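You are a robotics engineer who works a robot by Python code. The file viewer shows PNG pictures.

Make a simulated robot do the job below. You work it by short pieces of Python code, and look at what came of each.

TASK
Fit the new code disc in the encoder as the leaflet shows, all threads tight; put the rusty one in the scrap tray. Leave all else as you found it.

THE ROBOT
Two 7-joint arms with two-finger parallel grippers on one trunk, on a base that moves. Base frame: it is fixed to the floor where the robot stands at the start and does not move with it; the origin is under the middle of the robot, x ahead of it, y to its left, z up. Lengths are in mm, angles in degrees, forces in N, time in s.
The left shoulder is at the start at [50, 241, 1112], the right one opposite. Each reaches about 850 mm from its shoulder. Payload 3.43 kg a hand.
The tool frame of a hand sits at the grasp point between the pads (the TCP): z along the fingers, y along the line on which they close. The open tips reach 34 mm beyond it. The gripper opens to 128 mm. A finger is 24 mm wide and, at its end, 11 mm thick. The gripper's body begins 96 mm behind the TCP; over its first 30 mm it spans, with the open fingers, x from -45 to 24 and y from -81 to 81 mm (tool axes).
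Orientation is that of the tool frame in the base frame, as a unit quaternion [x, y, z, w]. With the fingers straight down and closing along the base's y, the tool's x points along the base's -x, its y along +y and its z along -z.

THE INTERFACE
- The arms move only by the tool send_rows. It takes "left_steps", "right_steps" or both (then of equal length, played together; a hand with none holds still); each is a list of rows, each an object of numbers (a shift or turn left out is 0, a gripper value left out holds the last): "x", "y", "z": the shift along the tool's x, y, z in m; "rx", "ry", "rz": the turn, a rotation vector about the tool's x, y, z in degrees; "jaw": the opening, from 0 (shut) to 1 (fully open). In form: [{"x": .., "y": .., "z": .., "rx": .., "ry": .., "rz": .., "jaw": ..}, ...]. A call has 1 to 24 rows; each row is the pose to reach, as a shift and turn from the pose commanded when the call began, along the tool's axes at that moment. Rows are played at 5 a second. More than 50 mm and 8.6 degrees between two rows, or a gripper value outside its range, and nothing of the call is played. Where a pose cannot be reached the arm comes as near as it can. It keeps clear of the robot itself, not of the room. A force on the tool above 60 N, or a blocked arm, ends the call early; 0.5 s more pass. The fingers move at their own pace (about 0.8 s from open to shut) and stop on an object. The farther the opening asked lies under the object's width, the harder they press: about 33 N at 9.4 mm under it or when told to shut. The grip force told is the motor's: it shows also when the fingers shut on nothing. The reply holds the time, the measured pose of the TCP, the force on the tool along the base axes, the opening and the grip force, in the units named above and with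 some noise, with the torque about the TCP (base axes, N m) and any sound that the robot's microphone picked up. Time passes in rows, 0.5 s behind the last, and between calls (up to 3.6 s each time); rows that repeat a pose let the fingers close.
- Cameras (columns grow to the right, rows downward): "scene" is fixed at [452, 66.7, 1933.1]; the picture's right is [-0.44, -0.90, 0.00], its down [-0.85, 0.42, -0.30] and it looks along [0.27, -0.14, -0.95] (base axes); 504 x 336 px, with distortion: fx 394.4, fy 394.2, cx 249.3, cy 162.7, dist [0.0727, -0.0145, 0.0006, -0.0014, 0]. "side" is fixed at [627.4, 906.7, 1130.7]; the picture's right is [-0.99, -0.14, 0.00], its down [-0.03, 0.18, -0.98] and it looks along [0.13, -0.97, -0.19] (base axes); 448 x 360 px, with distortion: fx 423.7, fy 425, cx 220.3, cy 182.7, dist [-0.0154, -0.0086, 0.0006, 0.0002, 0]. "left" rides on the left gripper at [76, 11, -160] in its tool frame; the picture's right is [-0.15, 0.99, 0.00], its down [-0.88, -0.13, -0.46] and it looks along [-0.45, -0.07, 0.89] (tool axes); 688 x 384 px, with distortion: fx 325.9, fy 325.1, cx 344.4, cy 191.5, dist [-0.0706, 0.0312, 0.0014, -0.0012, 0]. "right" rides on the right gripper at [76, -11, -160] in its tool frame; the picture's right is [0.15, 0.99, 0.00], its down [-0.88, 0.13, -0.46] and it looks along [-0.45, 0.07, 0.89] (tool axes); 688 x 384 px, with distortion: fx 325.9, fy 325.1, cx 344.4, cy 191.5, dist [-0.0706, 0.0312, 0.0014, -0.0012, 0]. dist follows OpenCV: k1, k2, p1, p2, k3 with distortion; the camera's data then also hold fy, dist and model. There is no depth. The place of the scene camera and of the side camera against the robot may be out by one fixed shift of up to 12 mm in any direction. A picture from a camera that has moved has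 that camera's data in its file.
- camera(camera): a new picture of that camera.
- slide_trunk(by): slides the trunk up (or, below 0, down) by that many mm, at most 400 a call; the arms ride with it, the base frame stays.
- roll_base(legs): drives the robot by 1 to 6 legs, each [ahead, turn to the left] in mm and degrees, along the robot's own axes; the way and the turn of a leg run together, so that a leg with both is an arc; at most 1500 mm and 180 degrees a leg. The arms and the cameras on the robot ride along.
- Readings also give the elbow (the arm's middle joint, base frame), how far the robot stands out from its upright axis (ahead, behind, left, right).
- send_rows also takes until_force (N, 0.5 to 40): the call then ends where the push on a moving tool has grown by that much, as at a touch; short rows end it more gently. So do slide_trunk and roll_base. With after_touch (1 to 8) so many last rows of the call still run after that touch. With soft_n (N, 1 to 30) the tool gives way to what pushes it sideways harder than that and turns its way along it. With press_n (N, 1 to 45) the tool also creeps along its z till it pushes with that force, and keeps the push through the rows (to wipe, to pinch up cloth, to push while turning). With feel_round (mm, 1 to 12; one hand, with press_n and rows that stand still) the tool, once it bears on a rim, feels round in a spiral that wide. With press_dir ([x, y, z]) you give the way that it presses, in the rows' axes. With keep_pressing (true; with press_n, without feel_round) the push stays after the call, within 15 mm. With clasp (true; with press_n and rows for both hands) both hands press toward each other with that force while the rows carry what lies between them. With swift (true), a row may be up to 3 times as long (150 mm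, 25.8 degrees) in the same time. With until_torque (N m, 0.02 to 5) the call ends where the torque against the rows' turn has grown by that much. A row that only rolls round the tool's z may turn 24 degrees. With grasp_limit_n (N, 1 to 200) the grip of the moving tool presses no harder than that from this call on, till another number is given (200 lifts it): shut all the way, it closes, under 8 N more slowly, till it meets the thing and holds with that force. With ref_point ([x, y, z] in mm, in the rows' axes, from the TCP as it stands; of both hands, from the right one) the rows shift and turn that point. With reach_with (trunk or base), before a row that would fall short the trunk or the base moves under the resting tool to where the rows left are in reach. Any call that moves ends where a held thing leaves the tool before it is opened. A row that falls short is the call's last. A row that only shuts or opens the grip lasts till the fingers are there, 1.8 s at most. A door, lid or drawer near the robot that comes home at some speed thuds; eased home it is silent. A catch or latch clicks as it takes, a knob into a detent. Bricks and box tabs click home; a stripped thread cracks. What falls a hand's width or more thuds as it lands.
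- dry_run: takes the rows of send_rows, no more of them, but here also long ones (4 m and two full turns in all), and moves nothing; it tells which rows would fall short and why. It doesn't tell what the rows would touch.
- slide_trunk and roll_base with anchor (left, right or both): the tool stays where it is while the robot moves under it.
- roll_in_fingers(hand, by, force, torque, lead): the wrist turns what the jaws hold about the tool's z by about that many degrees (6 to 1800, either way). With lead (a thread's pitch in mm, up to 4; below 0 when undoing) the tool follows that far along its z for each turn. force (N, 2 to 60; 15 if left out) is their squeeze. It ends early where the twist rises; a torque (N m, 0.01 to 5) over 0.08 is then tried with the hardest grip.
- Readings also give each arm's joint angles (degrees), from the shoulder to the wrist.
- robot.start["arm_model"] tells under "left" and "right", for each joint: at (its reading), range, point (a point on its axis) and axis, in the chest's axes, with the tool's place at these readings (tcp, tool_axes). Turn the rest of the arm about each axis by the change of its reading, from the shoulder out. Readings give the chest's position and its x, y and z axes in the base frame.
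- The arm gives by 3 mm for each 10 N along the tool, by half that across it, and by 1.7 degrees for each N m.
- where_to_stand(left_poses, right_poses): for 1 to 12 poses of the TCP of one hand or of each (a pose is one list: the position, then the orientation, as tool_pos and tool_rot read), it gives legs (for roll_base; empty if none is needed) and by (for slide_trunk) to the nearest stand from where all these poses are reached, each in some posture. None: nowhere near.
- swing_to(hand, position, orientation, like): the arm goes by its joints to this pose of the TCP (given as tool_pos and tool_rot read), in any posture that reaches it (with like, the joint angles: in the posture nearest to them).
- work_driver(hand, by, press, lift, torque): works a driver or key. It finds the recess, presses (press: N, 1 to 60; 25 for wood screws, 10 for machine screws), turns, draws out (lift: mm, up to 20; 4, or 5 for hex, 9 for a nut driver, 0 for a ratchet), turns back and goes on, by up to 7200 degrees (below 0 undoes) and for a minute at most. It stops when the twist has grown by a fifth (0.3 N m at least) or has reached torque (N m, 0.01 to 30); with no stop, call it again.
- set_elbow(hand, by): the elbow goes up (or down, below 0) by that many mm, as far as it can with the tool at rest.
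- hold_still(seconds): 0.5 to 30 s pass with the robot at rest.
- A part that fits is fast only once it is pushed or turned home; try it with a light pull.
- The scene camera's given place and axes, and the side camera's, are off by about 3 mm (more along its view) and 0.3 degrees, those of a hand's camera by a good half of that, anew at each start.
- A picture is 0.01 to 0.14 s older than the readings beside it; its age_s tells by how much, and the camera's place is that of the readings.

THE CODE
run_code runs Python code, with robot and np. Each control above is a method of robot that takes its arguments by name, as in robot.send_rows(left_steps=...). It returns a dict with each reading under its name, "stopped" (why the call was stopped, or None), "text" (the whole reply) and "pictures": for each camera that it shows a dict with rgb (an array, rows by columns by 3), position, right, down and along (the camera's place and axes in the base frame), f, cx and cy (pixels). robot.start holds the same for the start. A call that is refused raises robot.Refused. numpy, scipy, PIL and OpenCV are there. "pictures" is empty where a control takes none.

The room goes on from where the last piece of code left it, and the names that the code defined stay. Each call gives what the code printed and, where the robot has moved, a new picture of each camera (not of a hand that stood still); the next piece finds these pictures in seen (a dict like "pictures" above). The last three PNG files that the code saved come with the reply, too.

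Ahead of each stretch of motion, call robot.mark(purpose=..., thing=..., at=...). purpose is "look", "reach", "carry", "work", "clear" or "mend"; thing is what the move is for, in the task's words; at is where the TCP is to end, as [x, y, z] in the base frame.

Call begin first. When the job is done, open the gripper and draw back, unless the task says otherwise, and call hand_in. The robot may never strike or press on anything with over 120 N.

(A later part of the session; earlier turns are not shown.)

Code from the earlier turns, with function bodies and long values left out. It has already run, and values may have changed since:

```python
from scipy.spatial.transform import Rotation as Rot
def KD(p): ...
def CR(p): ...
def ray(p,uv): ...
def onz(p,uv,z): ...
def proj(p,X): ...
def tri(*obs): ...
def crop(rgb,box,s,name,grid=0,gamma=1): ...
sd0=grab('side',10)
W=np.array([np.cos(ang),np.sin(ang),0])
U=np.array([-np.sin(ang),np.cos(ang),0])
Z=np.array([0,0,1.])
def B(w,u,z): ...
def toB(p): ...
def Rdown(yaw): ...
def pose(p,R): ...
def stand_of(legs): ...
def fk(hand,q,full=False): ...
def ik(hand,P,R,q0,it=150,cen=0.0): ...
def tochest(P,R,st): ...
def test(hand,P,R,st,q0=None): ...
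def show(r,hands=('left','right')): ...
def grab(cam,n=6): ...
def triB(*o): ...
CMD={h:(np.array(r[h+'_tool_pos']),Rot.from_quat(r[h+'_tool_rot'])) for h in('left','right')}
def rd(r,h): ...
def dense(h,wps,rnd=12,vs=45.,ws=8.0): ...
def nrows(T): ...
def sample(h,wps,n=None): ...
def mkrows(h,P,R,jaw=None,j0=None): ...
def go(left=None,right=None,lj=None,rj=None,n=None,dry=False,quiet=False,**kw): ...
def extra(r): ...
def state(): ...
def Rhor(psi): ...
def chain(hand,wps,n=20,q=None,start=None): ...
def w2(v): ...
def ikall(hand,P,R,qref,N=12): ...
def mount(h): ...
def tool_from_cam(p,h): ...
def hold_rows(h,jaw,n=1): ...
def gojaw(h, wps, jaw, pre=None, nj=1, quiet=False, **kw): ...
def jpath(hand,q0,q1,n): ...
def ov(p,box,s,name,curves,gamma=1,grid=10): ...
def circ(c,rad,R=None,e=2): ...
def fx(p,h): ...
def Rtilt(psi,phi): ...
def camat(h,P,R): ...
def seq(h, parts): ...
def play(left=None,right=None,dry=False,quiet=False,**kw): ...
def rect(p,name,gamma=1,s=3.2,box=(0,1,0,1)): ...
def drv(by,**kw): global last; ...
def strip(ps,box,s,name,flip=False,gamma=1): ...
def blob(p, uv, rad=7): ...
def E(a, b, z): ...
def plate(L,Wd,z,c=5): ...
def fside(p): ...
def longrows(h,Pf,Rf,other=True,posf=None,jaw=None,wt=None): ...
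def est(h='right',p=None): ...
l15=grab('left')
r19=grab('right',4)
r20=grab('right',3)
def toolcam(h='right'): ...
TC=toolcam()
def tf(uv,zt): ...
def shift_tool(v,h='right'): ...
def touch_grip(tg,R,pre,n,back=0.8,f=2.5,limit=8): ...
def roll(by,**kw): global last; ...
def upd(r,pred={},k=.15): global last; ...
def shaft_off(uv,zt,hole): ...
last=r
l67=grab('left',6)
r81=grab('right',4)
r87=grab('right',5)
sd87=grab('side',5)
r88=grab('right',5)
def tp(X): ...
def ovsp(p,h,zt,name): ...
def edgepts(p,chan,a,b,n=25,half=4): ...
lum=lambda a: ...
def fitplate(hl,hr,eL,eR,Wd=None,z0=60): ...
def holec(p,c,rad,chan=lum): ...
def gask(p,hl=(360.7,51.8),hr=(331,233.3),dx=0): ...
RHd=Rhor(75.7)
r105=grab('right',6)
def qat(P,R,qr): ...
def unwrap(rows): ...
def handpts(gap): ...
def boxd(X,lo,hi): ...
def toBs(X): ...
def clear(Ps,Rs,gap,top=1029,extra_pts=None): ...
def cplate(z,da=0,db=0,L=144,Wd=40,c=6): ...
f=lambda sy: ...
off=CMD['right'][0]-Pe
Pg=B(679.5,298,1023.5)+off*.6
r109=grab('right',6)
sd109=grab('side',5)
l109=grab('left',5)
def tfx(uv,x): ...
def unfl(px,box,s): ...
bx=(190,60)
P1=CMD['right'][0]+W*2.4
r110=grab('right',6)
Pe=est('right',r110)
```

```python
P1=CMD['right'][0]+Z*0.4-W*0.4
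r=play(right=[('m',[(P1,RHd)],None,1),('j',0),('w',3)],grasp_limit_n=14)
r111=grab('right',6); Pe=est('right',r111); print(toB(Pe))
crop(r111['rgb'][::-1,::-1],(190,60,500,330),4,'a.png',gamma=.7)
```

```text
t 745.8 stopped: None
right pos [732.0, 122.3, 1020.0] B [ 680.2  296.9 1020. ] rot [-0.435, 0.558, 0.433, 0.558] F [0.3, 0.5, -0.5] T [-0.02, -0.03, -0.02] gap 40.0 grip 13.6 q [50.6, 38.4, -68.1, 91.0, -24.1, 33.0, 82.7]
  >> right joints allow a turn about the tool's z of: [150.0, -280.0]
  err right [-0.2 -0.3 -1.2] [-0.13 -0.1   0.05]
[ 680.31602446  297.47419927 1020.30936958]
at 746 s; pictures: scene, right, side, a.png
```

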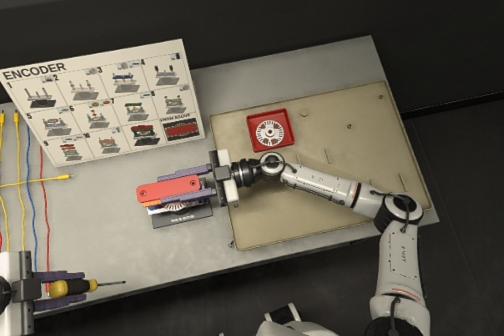

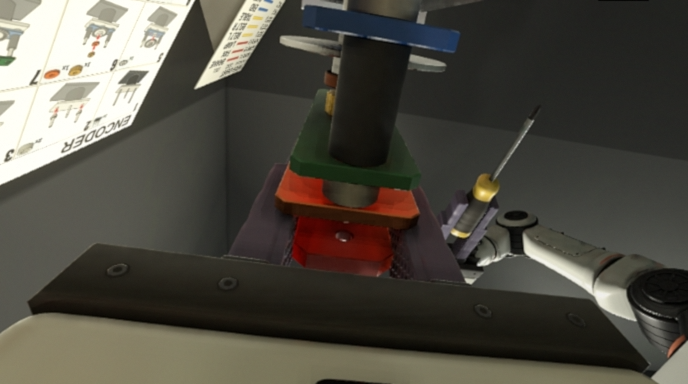

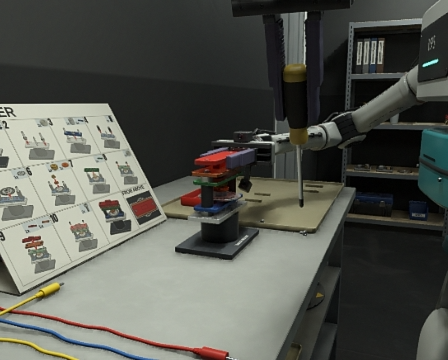

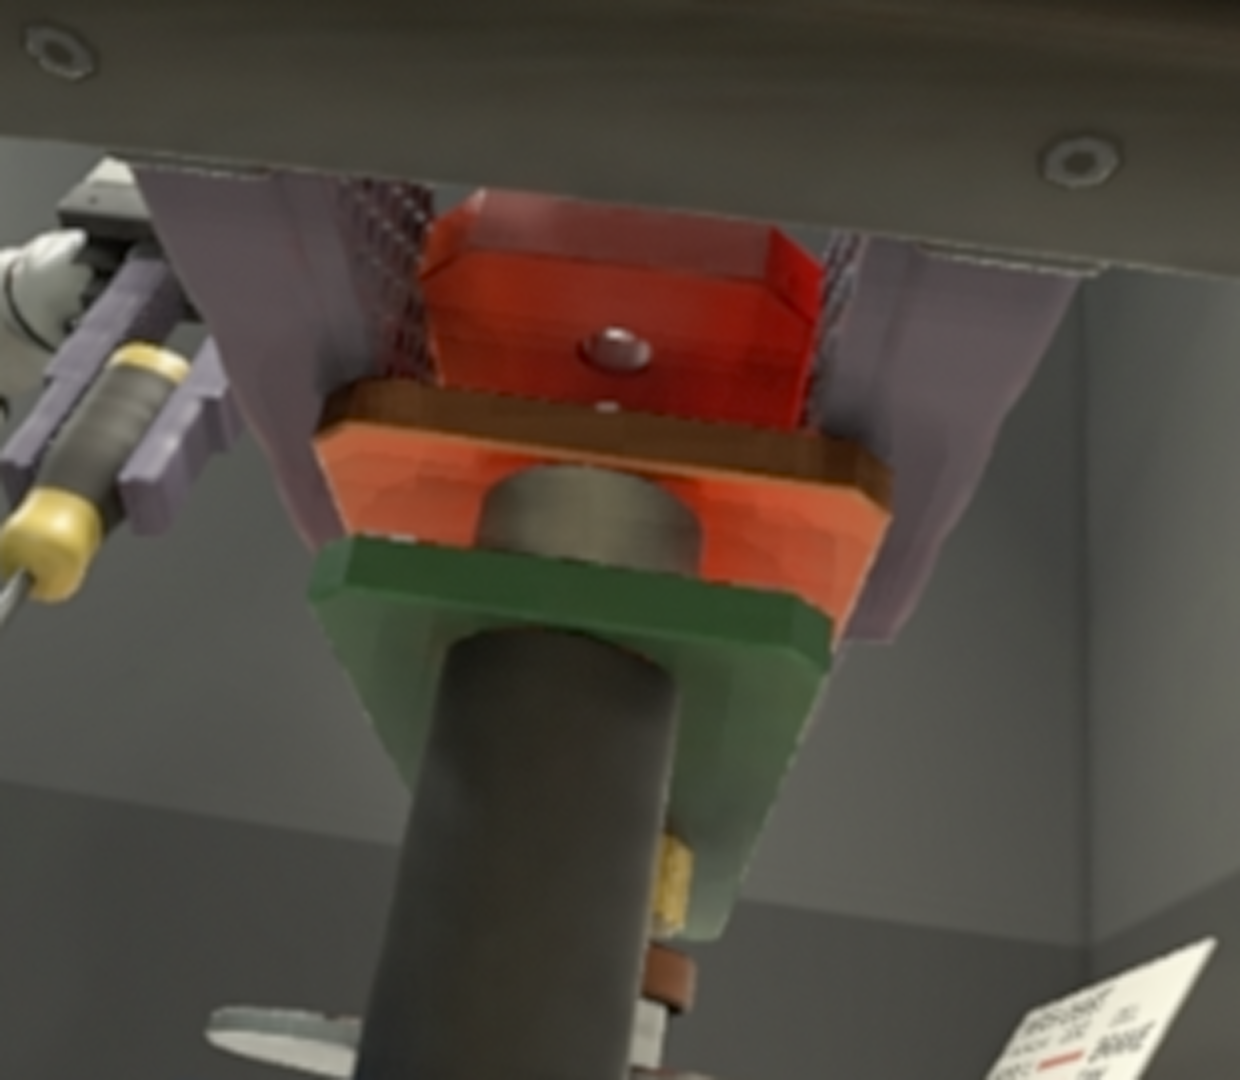

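```python
P0,R0=CMD['right']; PICKC=(P0.copy(),Pe.copy())
Ps=[P0+Z*h for h in (6,22,42,55)]; Rs=[R0]*4
for a_ in (12,32,53,74,95,116,137,157,172,180):
    Ps.append(P0+Z*55); Rs.append(R0*Rot.from_euler('z',-a_,degrees=True))
for h in (45,28,15,10): Ps.append(P0+Z*h); Rs.append(Rs[-1])
Ps.append(Ps[-1]); Rs.append(Rs[-1])
rows=unwrap(mkrows('right',np.array(Ps),Rs)); print([round(x['rz']) for x in rows])
d=robot.dry_run(right_steps=rows); print(d['text'])
if 'every row' in d['text']:
    robot.mark(purpose='mend',thing='red cover (turn it over and set it on the posts)',at=list(map(float,P0)))
    r=robot.send_rows(right_steps=rows); upd(r,{'right':(Ps[-1],Rs[-1])}); show(r,('right',)); extra(r)
    r112=grab('right',6); sd112=grab('side',5); l112=grab('left',5); Pe=est('right',r112); print(toB(Pe))
    crop(r112['rgb'],(230,70,460,300),5,'a.png',10,gamma=.8)
    crop(l112['rgb'],(450,135,560,255),7,'b.png',10)
    strip([sd112],(185,135,270,200),10,'c.png',gamma=.7)
```

```text
[0, 0, 0, 0, -12, -32, -53, -74, -95, -116, -137, -157, -172, -180, -180, -180, -180, -180, -180]
every row is in reach
t 749.9 stopped: None
right pos [733.6, 122.4, 1030.9] B [ 681.7  297.4 1030.9] rot [0.559, 0.434, 0.559, -0.432] F [-0.6, -1.0, -1.3] T [0.0, 0.03, -0.04] gap 40.0 grip 13.8 q [31.9, 25.4, -35.9, 91.8, -64.4, 48.1, -71.3]
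  >> right joints allow a turn about the tool's z of: [330.0, -100.0]
[ 681.20115398  297.6215094  1030.9940446 ]
at 750 s; pictures: scene, right, side, a.png, b.png, c.png
```

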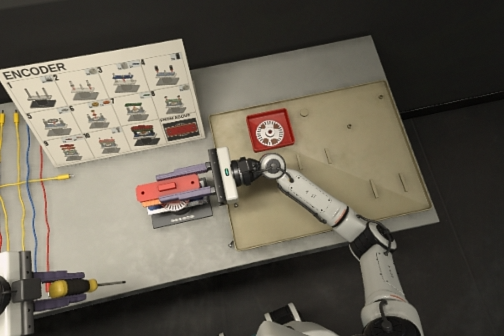

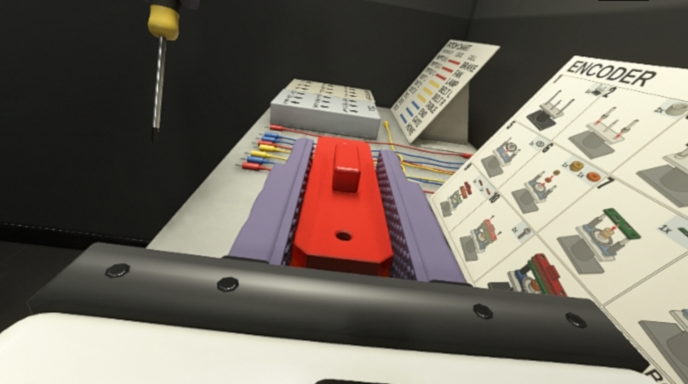

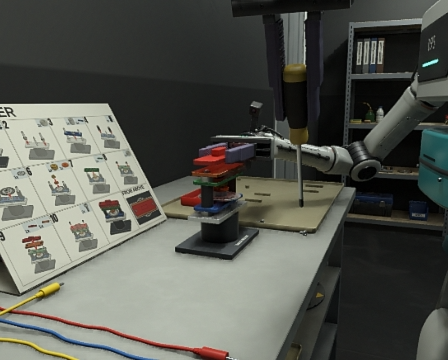

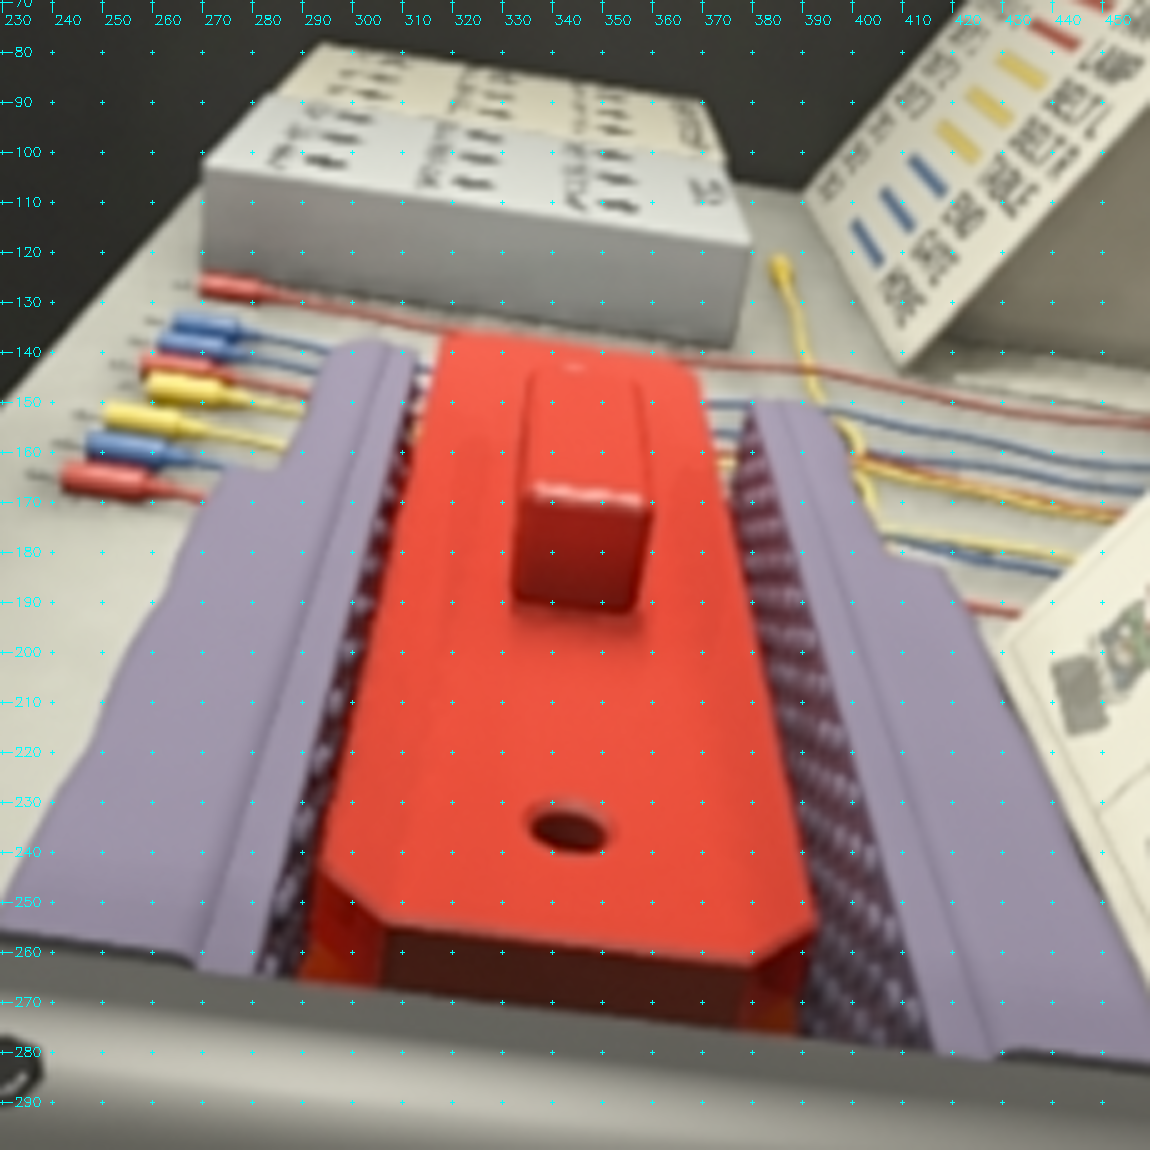

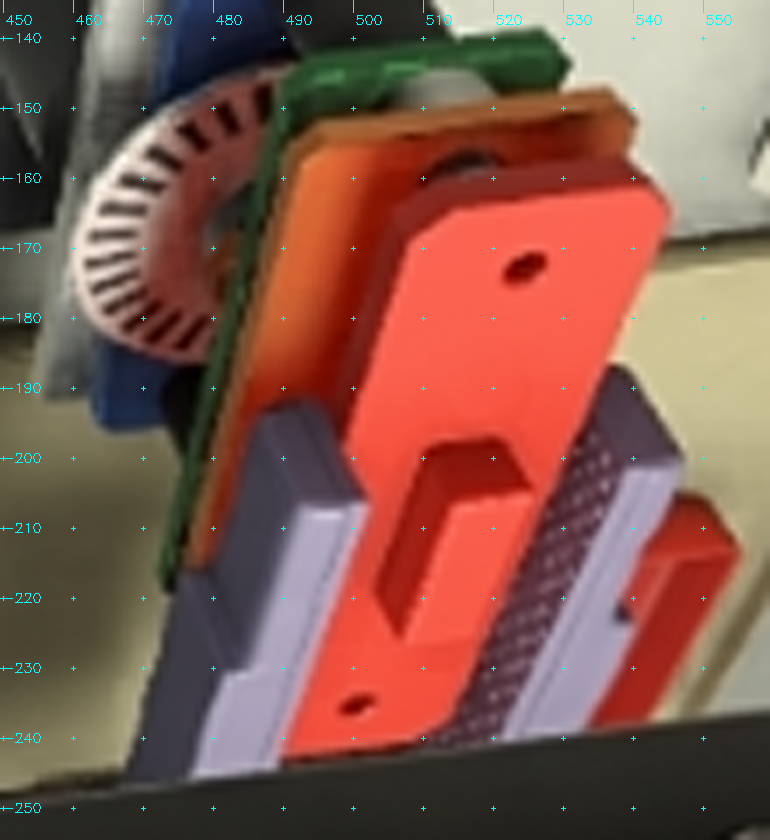

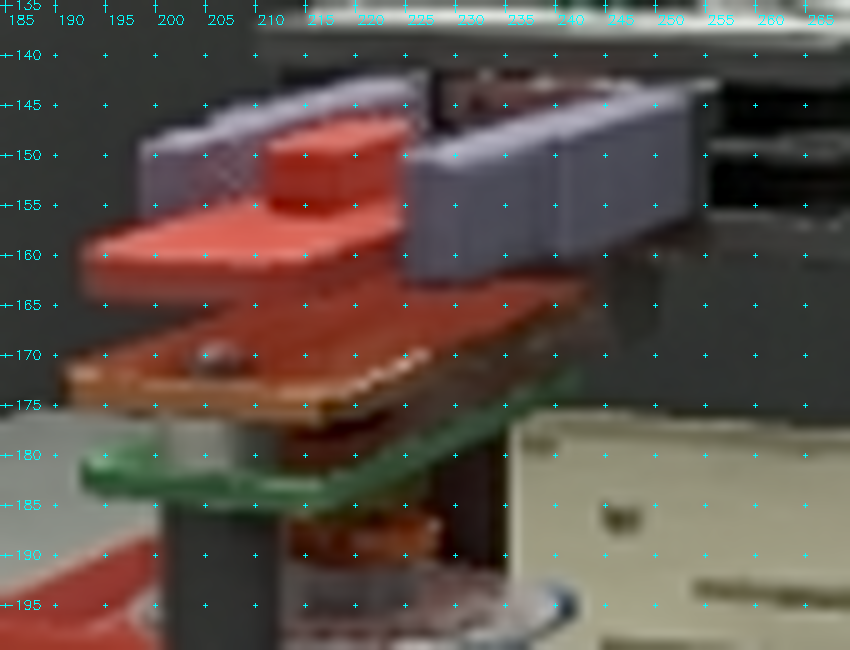

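```python
P0,R0=CMD['right']; print(toB(P0),last['right_elbow'])
P1=P0-W*1.5-Z*6
r=play(right=[('m',[(P1,R0)],None,3),('w',1)],until_force=3)
r113=grab('right',6); sd113=grab('side',8); l113=grab('left',8); sc113=grab('scene',8); Pe=est('right',r113); print(toB(Pe))
strip([l109,l113],(480,140,550,250),8,'b.png')
strip([sd0,sd113],(185,145,250,190),10,'c.png',gamma=.7)
for n in ['l11','l12','l13','l15','l17','l22','l24','l37','l41','l67','l108','l113']:
    print(n,toB(tool_from_cam(globals()[n],'left')[0]).round(1))
```

```text
[ 680.71633565  297.25221297 1030.858     ] [411.4, -237.9, 975.6]
t 750.9 stopped: None
right pos [731.6, 123.8, 1026.7] B [ 679.4  298.3 1026.7] rot [0.559, 0.434, 0.559, -0.432] F [-0.3, -0.4, -1.2] T [-0.01, -0.02, -0.01] gap 40.0 grip 13.7 q [31.3, 25.3, -35.9, 91.9, -64.4, 48.0, -71.9]
  >> right joints allow a turn about the tool's z of: [330.0, -100.0]
  err right [0.2 1.  1.8] [-0.06 -0.05 -0.13]
[ 679.30162817  298.56979981 1026.71781962]
l11 [ 679.   367.1 1193.8]
l12 [ 680.4  364.5 1196. ]
l13 [ 499.   501.2 1136.7]
l15 [ 499.1  501.2 1136.7]
l17 [ 498.9  501.2 1136.7]
l22 [ 498.9  501.1 1137.2]
l24 [ 498.   503.  1138.2]
l37 [ 498.1  503.1 1138.2]
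l41 [ 498.   503.  1138.2]
l67 [ 498.   503.1 1138.3]
l108 [ 498.   503.1 1138.2]
l113 [ 498.1  503.1 1138.2]
at 751 s; pictures: scene, right, side, b.png, c.png
```

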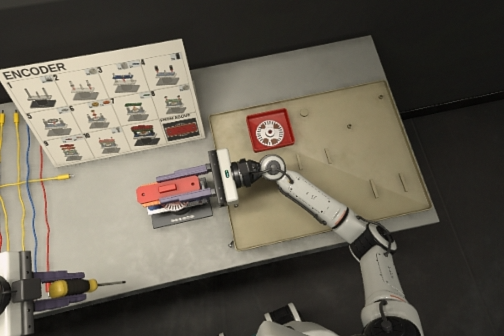

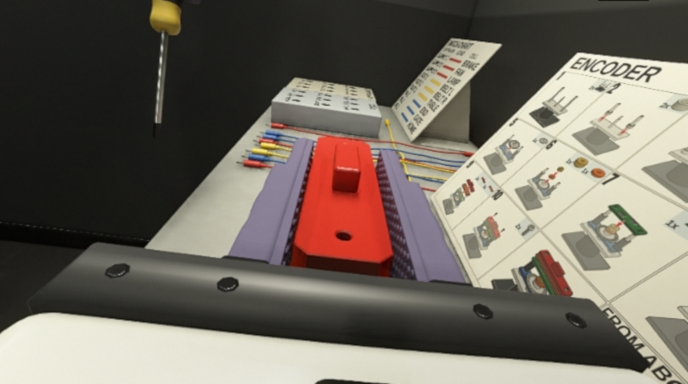

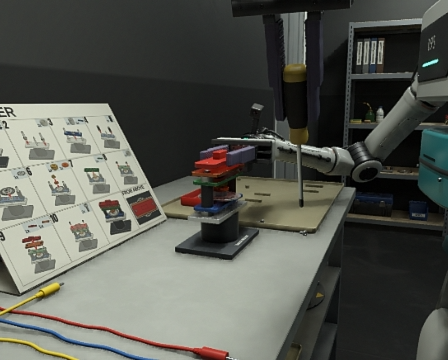

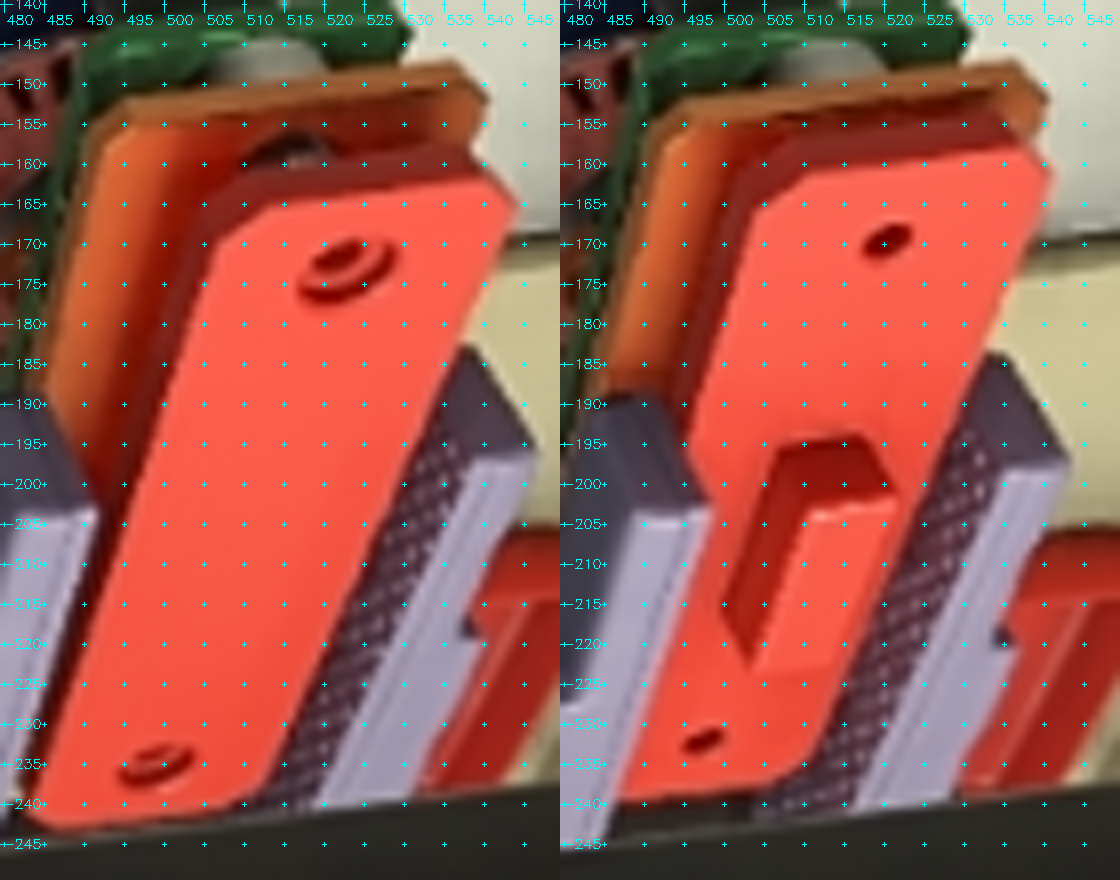

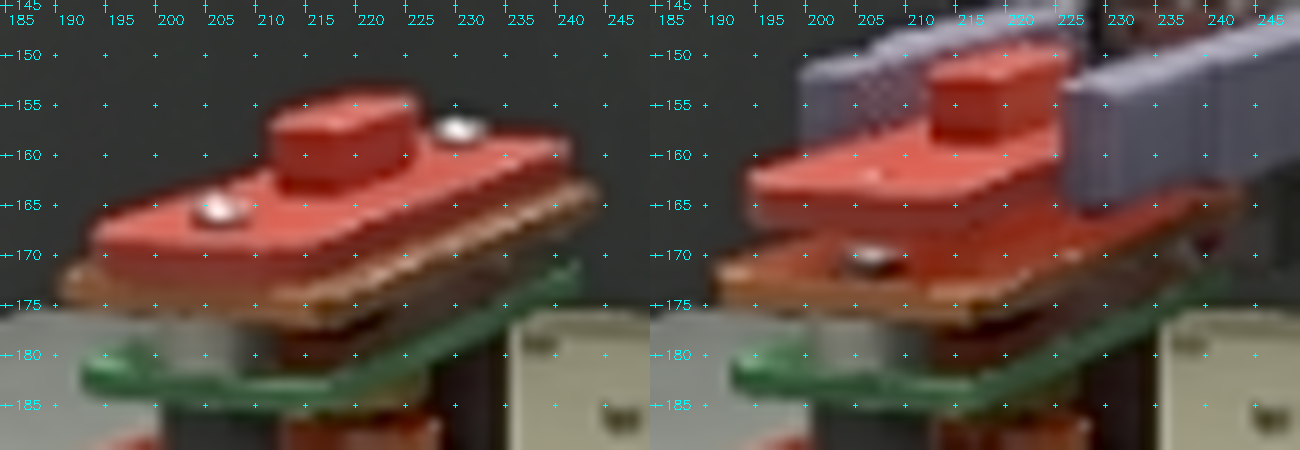

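```python
strip([l67,l113],(505,150,530,178),20,'a.png'); strip([l67,l113],(482,212,507,240),20,'b.png'); strip([l15,l113],(480,140,550,250),8,'c.png')
```

```text
at 751 s; pictures: a.png, b.png, c.png
```

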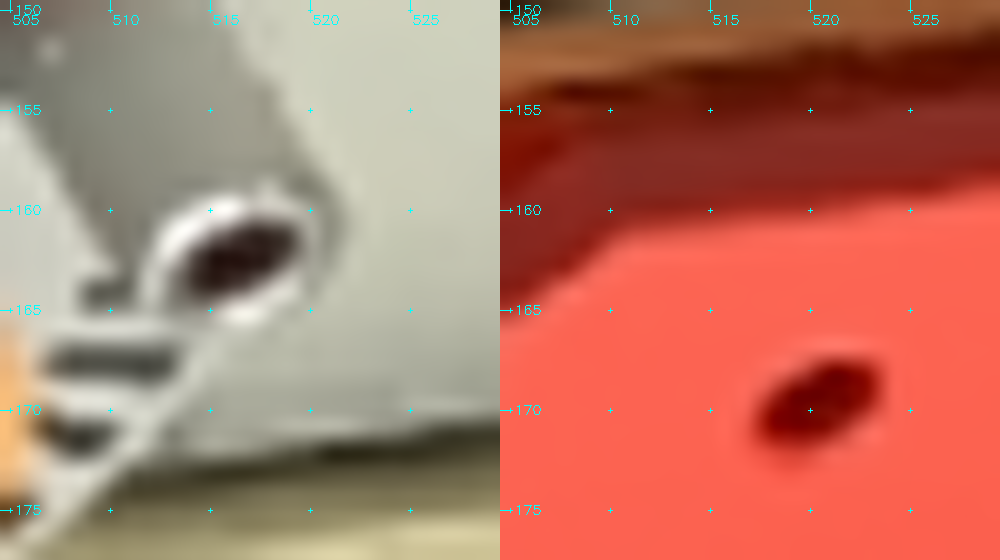

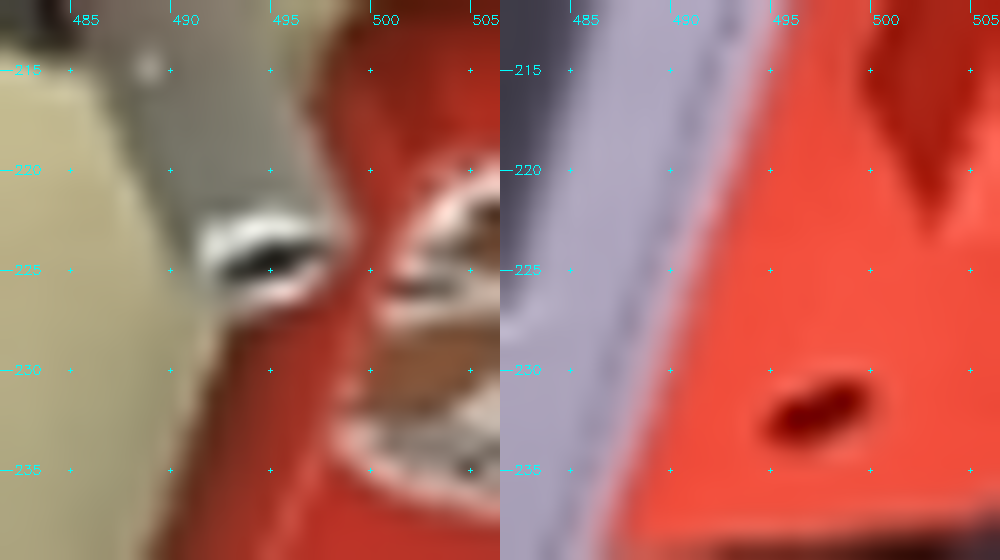

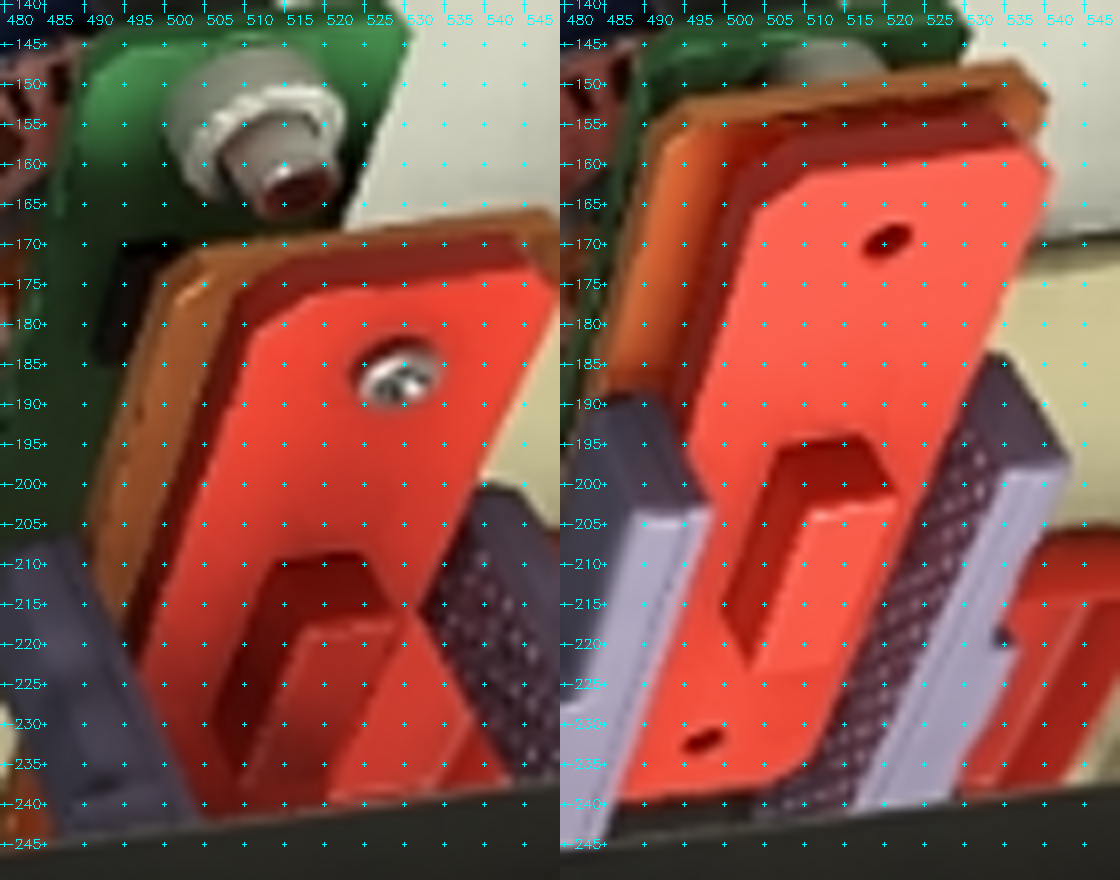

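```python
a,b=fx(l67,'left'),fx(l113,'left')
pL=onz(a,(516.4,162.3),1014); pR=onz(a,(495,224.4),1014); print(toB(pL).round(1),toB(pR).round(1))
for dz in(9,10,11,12,13):
    print(dz,toB(onz(b,(520.3,169.7),1014+dz)-pL).round(1),toB(onz(b,(497.3,232.2),1014+dz)-pR).round(1))
s=fside(sd113)
print(proj(s,[E(58,0,1014),E(58,0,1025),E(58,1,1025),E(59,0,1025)]).round(2))
strip([sd87,sd0,sd113],(190,155,222,178),14,'c.png',gamma=.8)
```

```text
[ 676.5  370.  1014. ] [ 675.6  256.9 1014. ]
9 [ 1.2 -2.7  9. ] [ 1.  -5.4  9. ]
10 [ 0.5 -1.6 10. ] [ 0.3 -3.9 10. ]
11 [-0.2 -0.5 11. ] [-0.4 -2.3 11. ]
12 [-0.9  0.5 12. ] [-1.1 -0.8 12. ]
13 [-1.6  1.6 13. ] [-1.8  0.8 13. ]
[[205.96 168.41]
 [205.92 162.08]
 [205.39 162.05]
 [205.68 162.15]]
at 751 s; pictures: c.png
```

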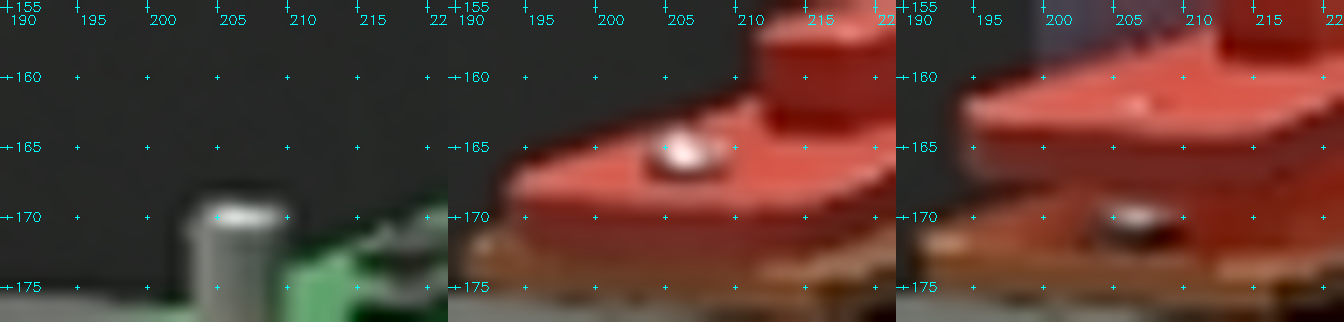

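```python
P0,R0=CMD['right']
P1=P0+W*1.2-U*1.2
r=play(right=[('m',[(P1-Z*0.5,R0)],None,1),('w',1),('m',[(P1-Z*7.5,R0)],None,6)],until_force=3)
r114=grab('right',6); sd114=grab('side',8); l114=grab('left',8); Pe=est('right',r114); print(toB(Pe))
strip([l114],(505,150,530,178),20,'a.png'); strip([l114],(482,212,507,240),20,'b.png')
strip([sd0,sd114],(185,145,250,190),10,'c.png',gamma=.7)
```

```text
t 752.9 stopped: stopped in row 7 (right hand): the force on the tool changed by as much as was asked; the commanded pose now lies on the row's line, as far along as the tool got
right pos [733.1, 121.6, 1021.0] B [ 681.4  296.5 1021. ] rot [0.559, 0.434, 0.558, -0.433] F [-0.3, 1.5, -0.4] T [-0.02, 0.02, -0.02] gap 40.0 grip 14.0 q [30.8, 25.1, -35.7, 91.1, -64.0, 48.4, -73.0]
  >> right joints allow a turn about the tool's z of: [330.0, -100.0]
  >> stopped in row 7 (right hand): the force on the tool changed by as much as was asked; the commanded pose now lies on the row's line, as far along as the tool got
  err right [0.9 0.2 3.1] [-0.03  0.08  0.02]
[ 680.33061365  297.29789166 1020.7751548 ]
at 753 s; pictures: scene, right, side, a.png, b.png, c.png
```

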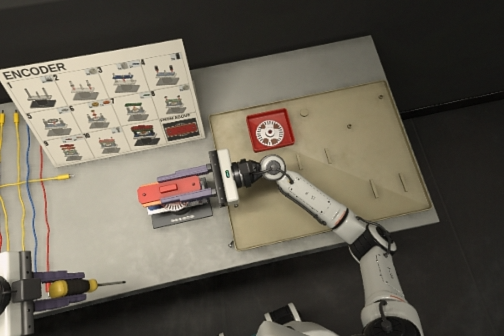

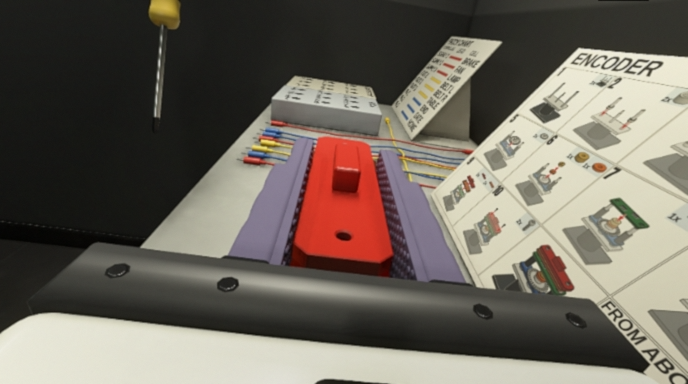

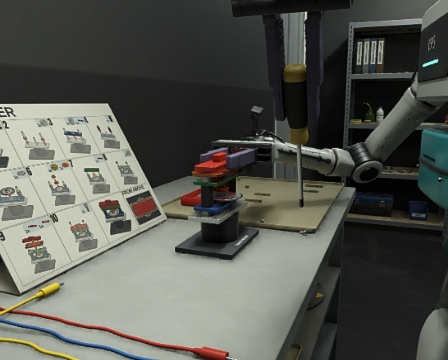

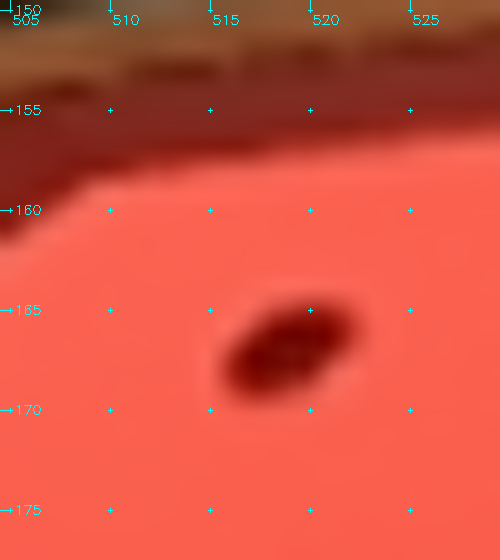

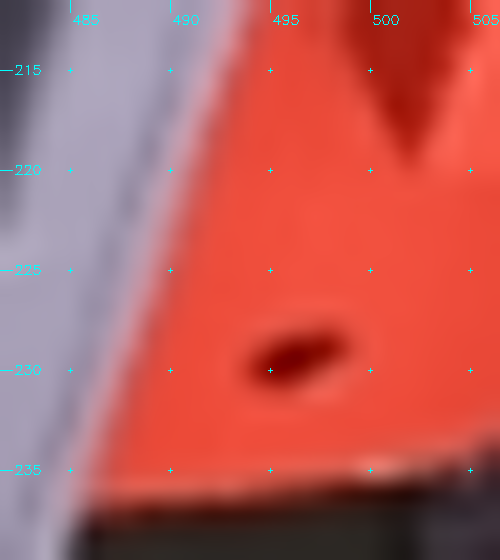

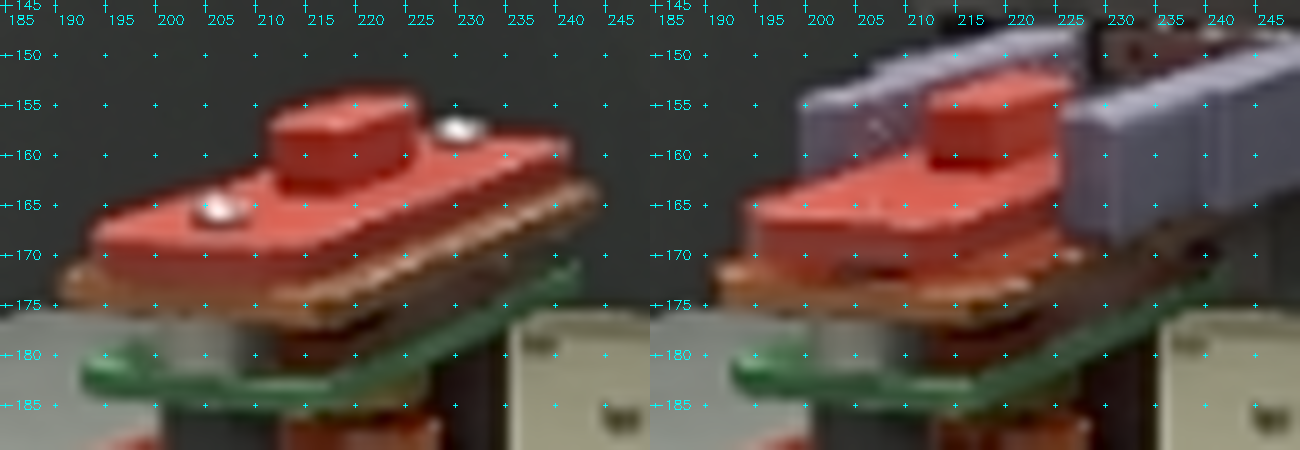

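```python
b=fx(l114,'left')
for dz in(5,6,7,8,9):
    print(dz,toB(onz(b,(518.9,167.1),1014+dz)-pL).round(1),toB(onz(b,(496.3,229.5),1014+dz)-pR).round(1))
strip([sd0,sd114],(190,150,228,178),16,'c.png',gamma=.8)
```

```text
5 [ 1.2 -2.6  5. ] [ 0.8 -4.7  5. ]
6 [ 0.5 -1.5  6. ] [ 0.1 -3.2  6. ]
7 [-0.2 -0.5  7. ] [-0.5 -1.7  7. ]
8 [-0.9  0.6  8. ] [-1.2 -0.1  8. ]
9 [-1.6  1.7  9. ] [-1.9  1.4  9. ]
at 753 s; pictures: c.png
```

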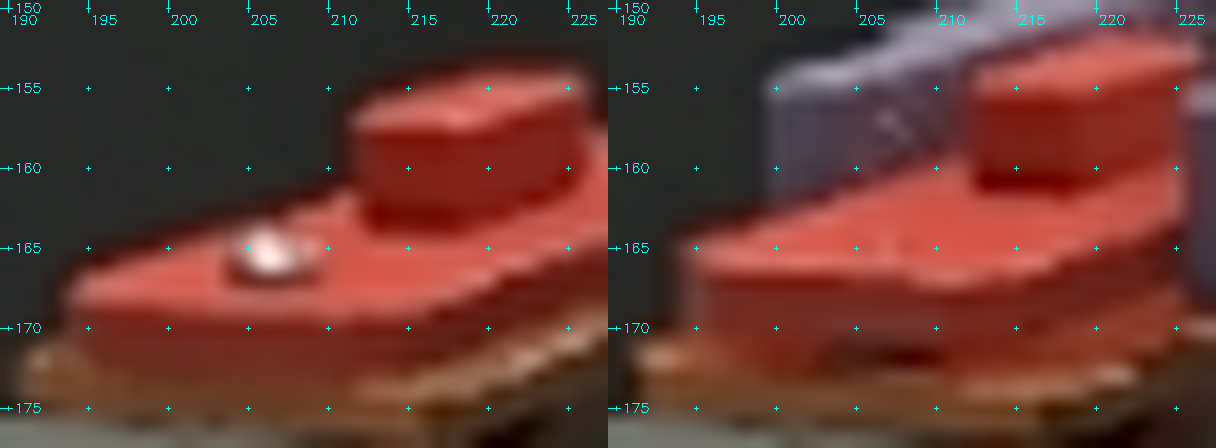

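```python
r=play(right=[('j',45),('w',2)])
sd115=grab('side',8); l115=grab('left',8)
strip([l114,l115],(480,140,550,250),8,'b.png')
strip([sd0,sd115],(185,145,250,190),10,'c.png',gamma=.7)
```

```text
t 754.4 stopped: None
right pos [732.0, 120.6, 1021.1] B [ 680.6  295.3 1021.1] rot [0.559, 0.436, 0.557, -0.433] F [-0.5, 0.4, 0.3] T [-0.02, -0.04, 0.02] gap 47.0 grip 0.0 q [30.8, 25.3, -35.7, 91.2, -64.0, 48.5, -73.0]
  >> right joints allow a turn about the tool's z of: [330.0, -100.0]
  err right [ 0.1 -1.1  0.1] [-0.21  0.04  0.2 ]
at 754 s; pictures: scene, right, side, b.png, c.png
```

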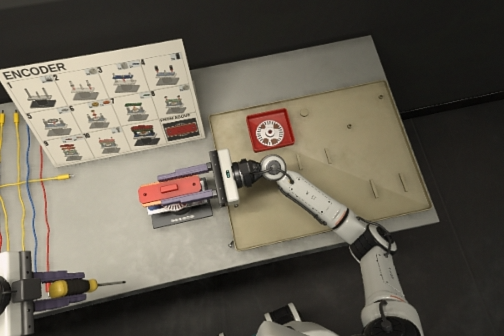

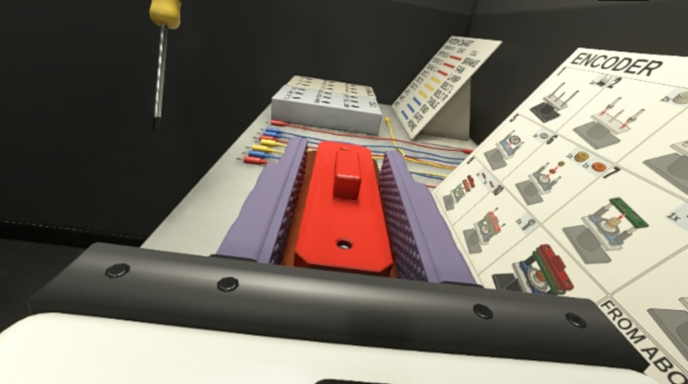

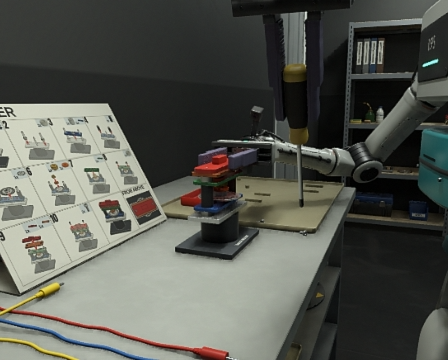

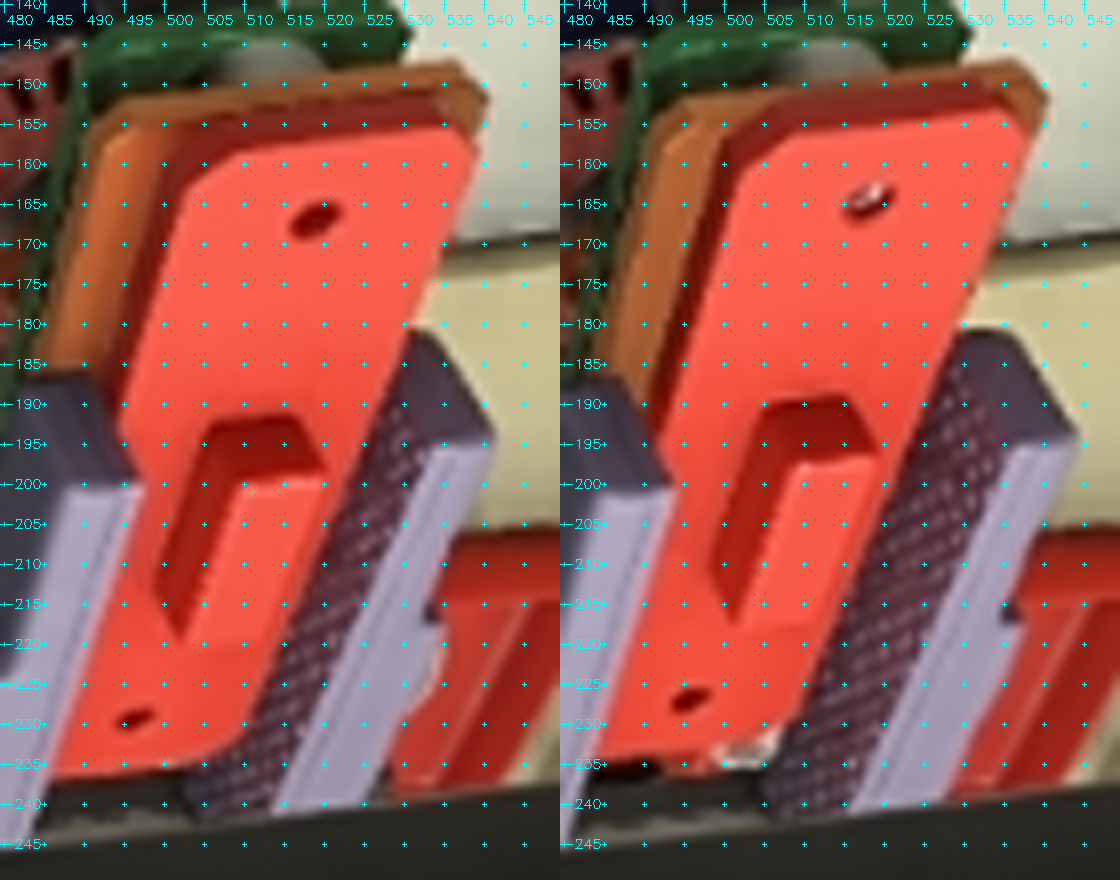

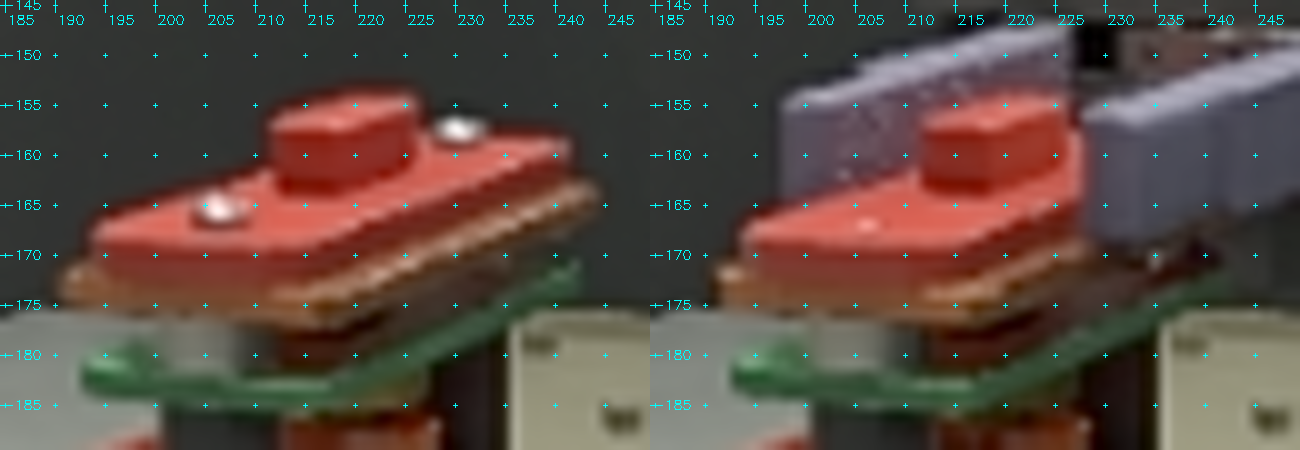

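```python
crop(r88['rgb'],(222,52,274,92),16,'a.png',5,gamma=1)
crop(r81['rgb'],(505,118,545,158),16,'b.png',5)
strip([r19,r20],(315,135,375,195),9,'c.png')
for n in ['r17','r18','r19','r20','r22','r23']:
    P,R=tool_from_cam(globals()[n],'right'); print(n,toB(P).round(0),R.as_quat().round(3))
```

```text
r17 [ 662.  185. 1064.] [ 0.79   0.613  0.004 -0.002]
r18 [532. 192. 946.] [ 0.499  0.867  0.006 -0.001]
r19 [533. 194. 914.] [ 0.499  0.866  0.005 -0.001]
r20 [532. 192. 927.] [ 0.5    0.866  0.005 -0.   ]
r22 [622. 176. 950.] [0.448 0.894 0.001 0.002]
r23 [623. 178. 901.] [ 0.448  0.894  0.001 -0.003]
at 754 s; pictures: a.png, b.png, c.png
```

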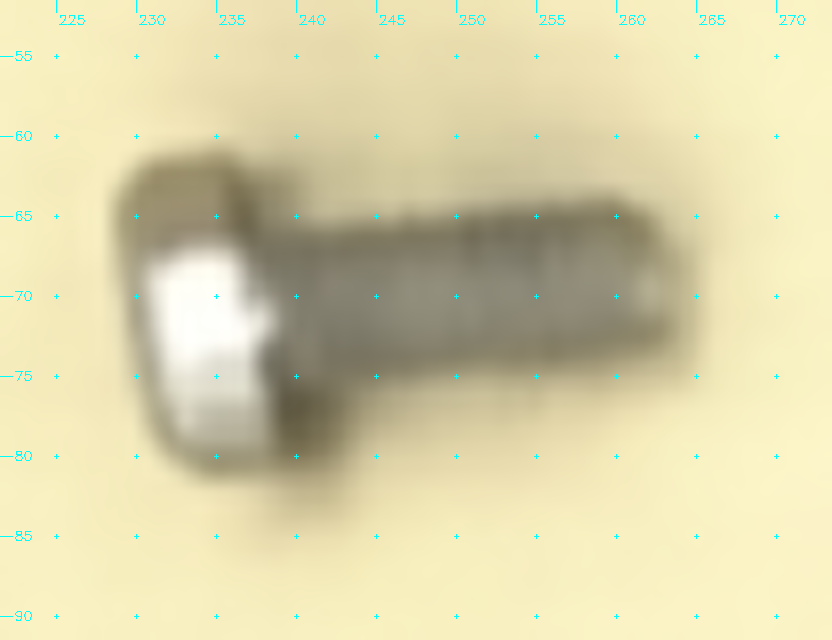

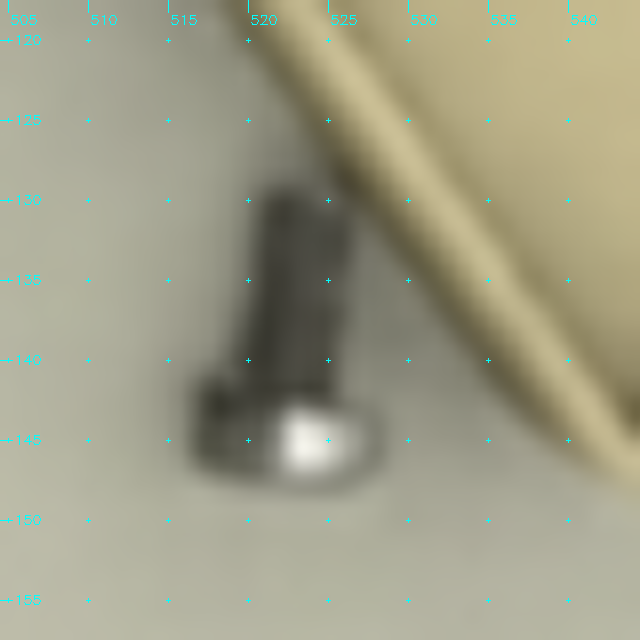

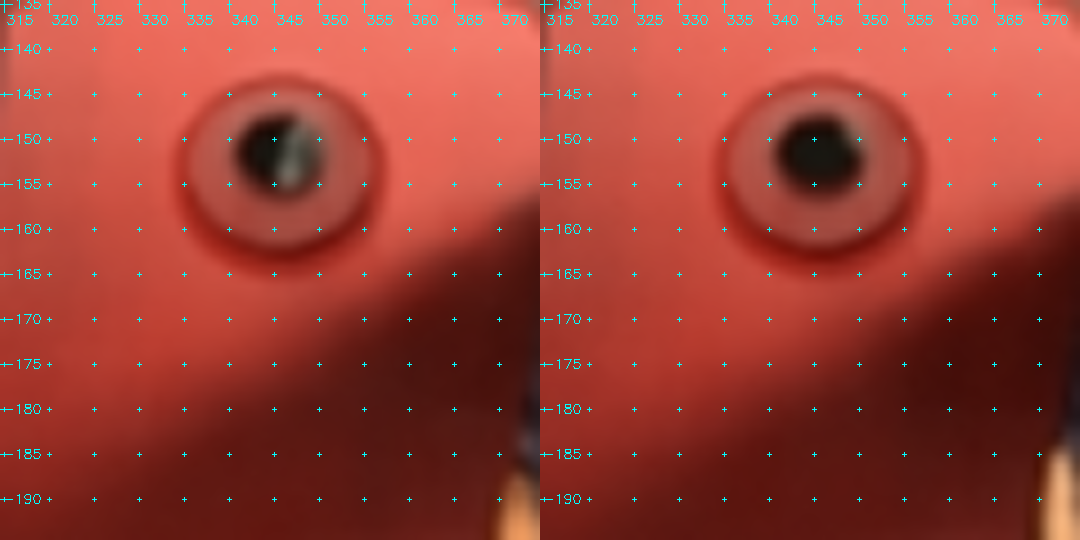

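```python
a=fx(r88,'right')
for nm,uv,z in [('head top c',(230,71.5),870),('under head',(238,70.5),869.5),('tip',(263,68.5),867.2),('h1',(233.5,61),870),('h2',(235.5,81.3),870),('s1',(250,65),868),('s2',(250.5,74.5),868)]:
    print(nm,toB(onz(a,uv,z)).round(1))
crop(r87['rgb'],(236,48,284,84),16,'a.png',5)
crop(r81['rgb'],(478,15,518,55),16,'b.png',5)
crop(r105['rgb'],(198,165,234,200),16,'c.png',5)
```

```text
head top c [634.4 161.  870. ]
under head [638.6 162.1 869.5]
tip [651.9 164.6 867.2]
h1 [636.3 166.8 870. ]
h2 [637.4 156.1 870. ]
s1 [644.8 165.6 868. ]
s2 [645.2 160.6 868. ]
at 754 s; pictures: a.png, b.png, c.png
```

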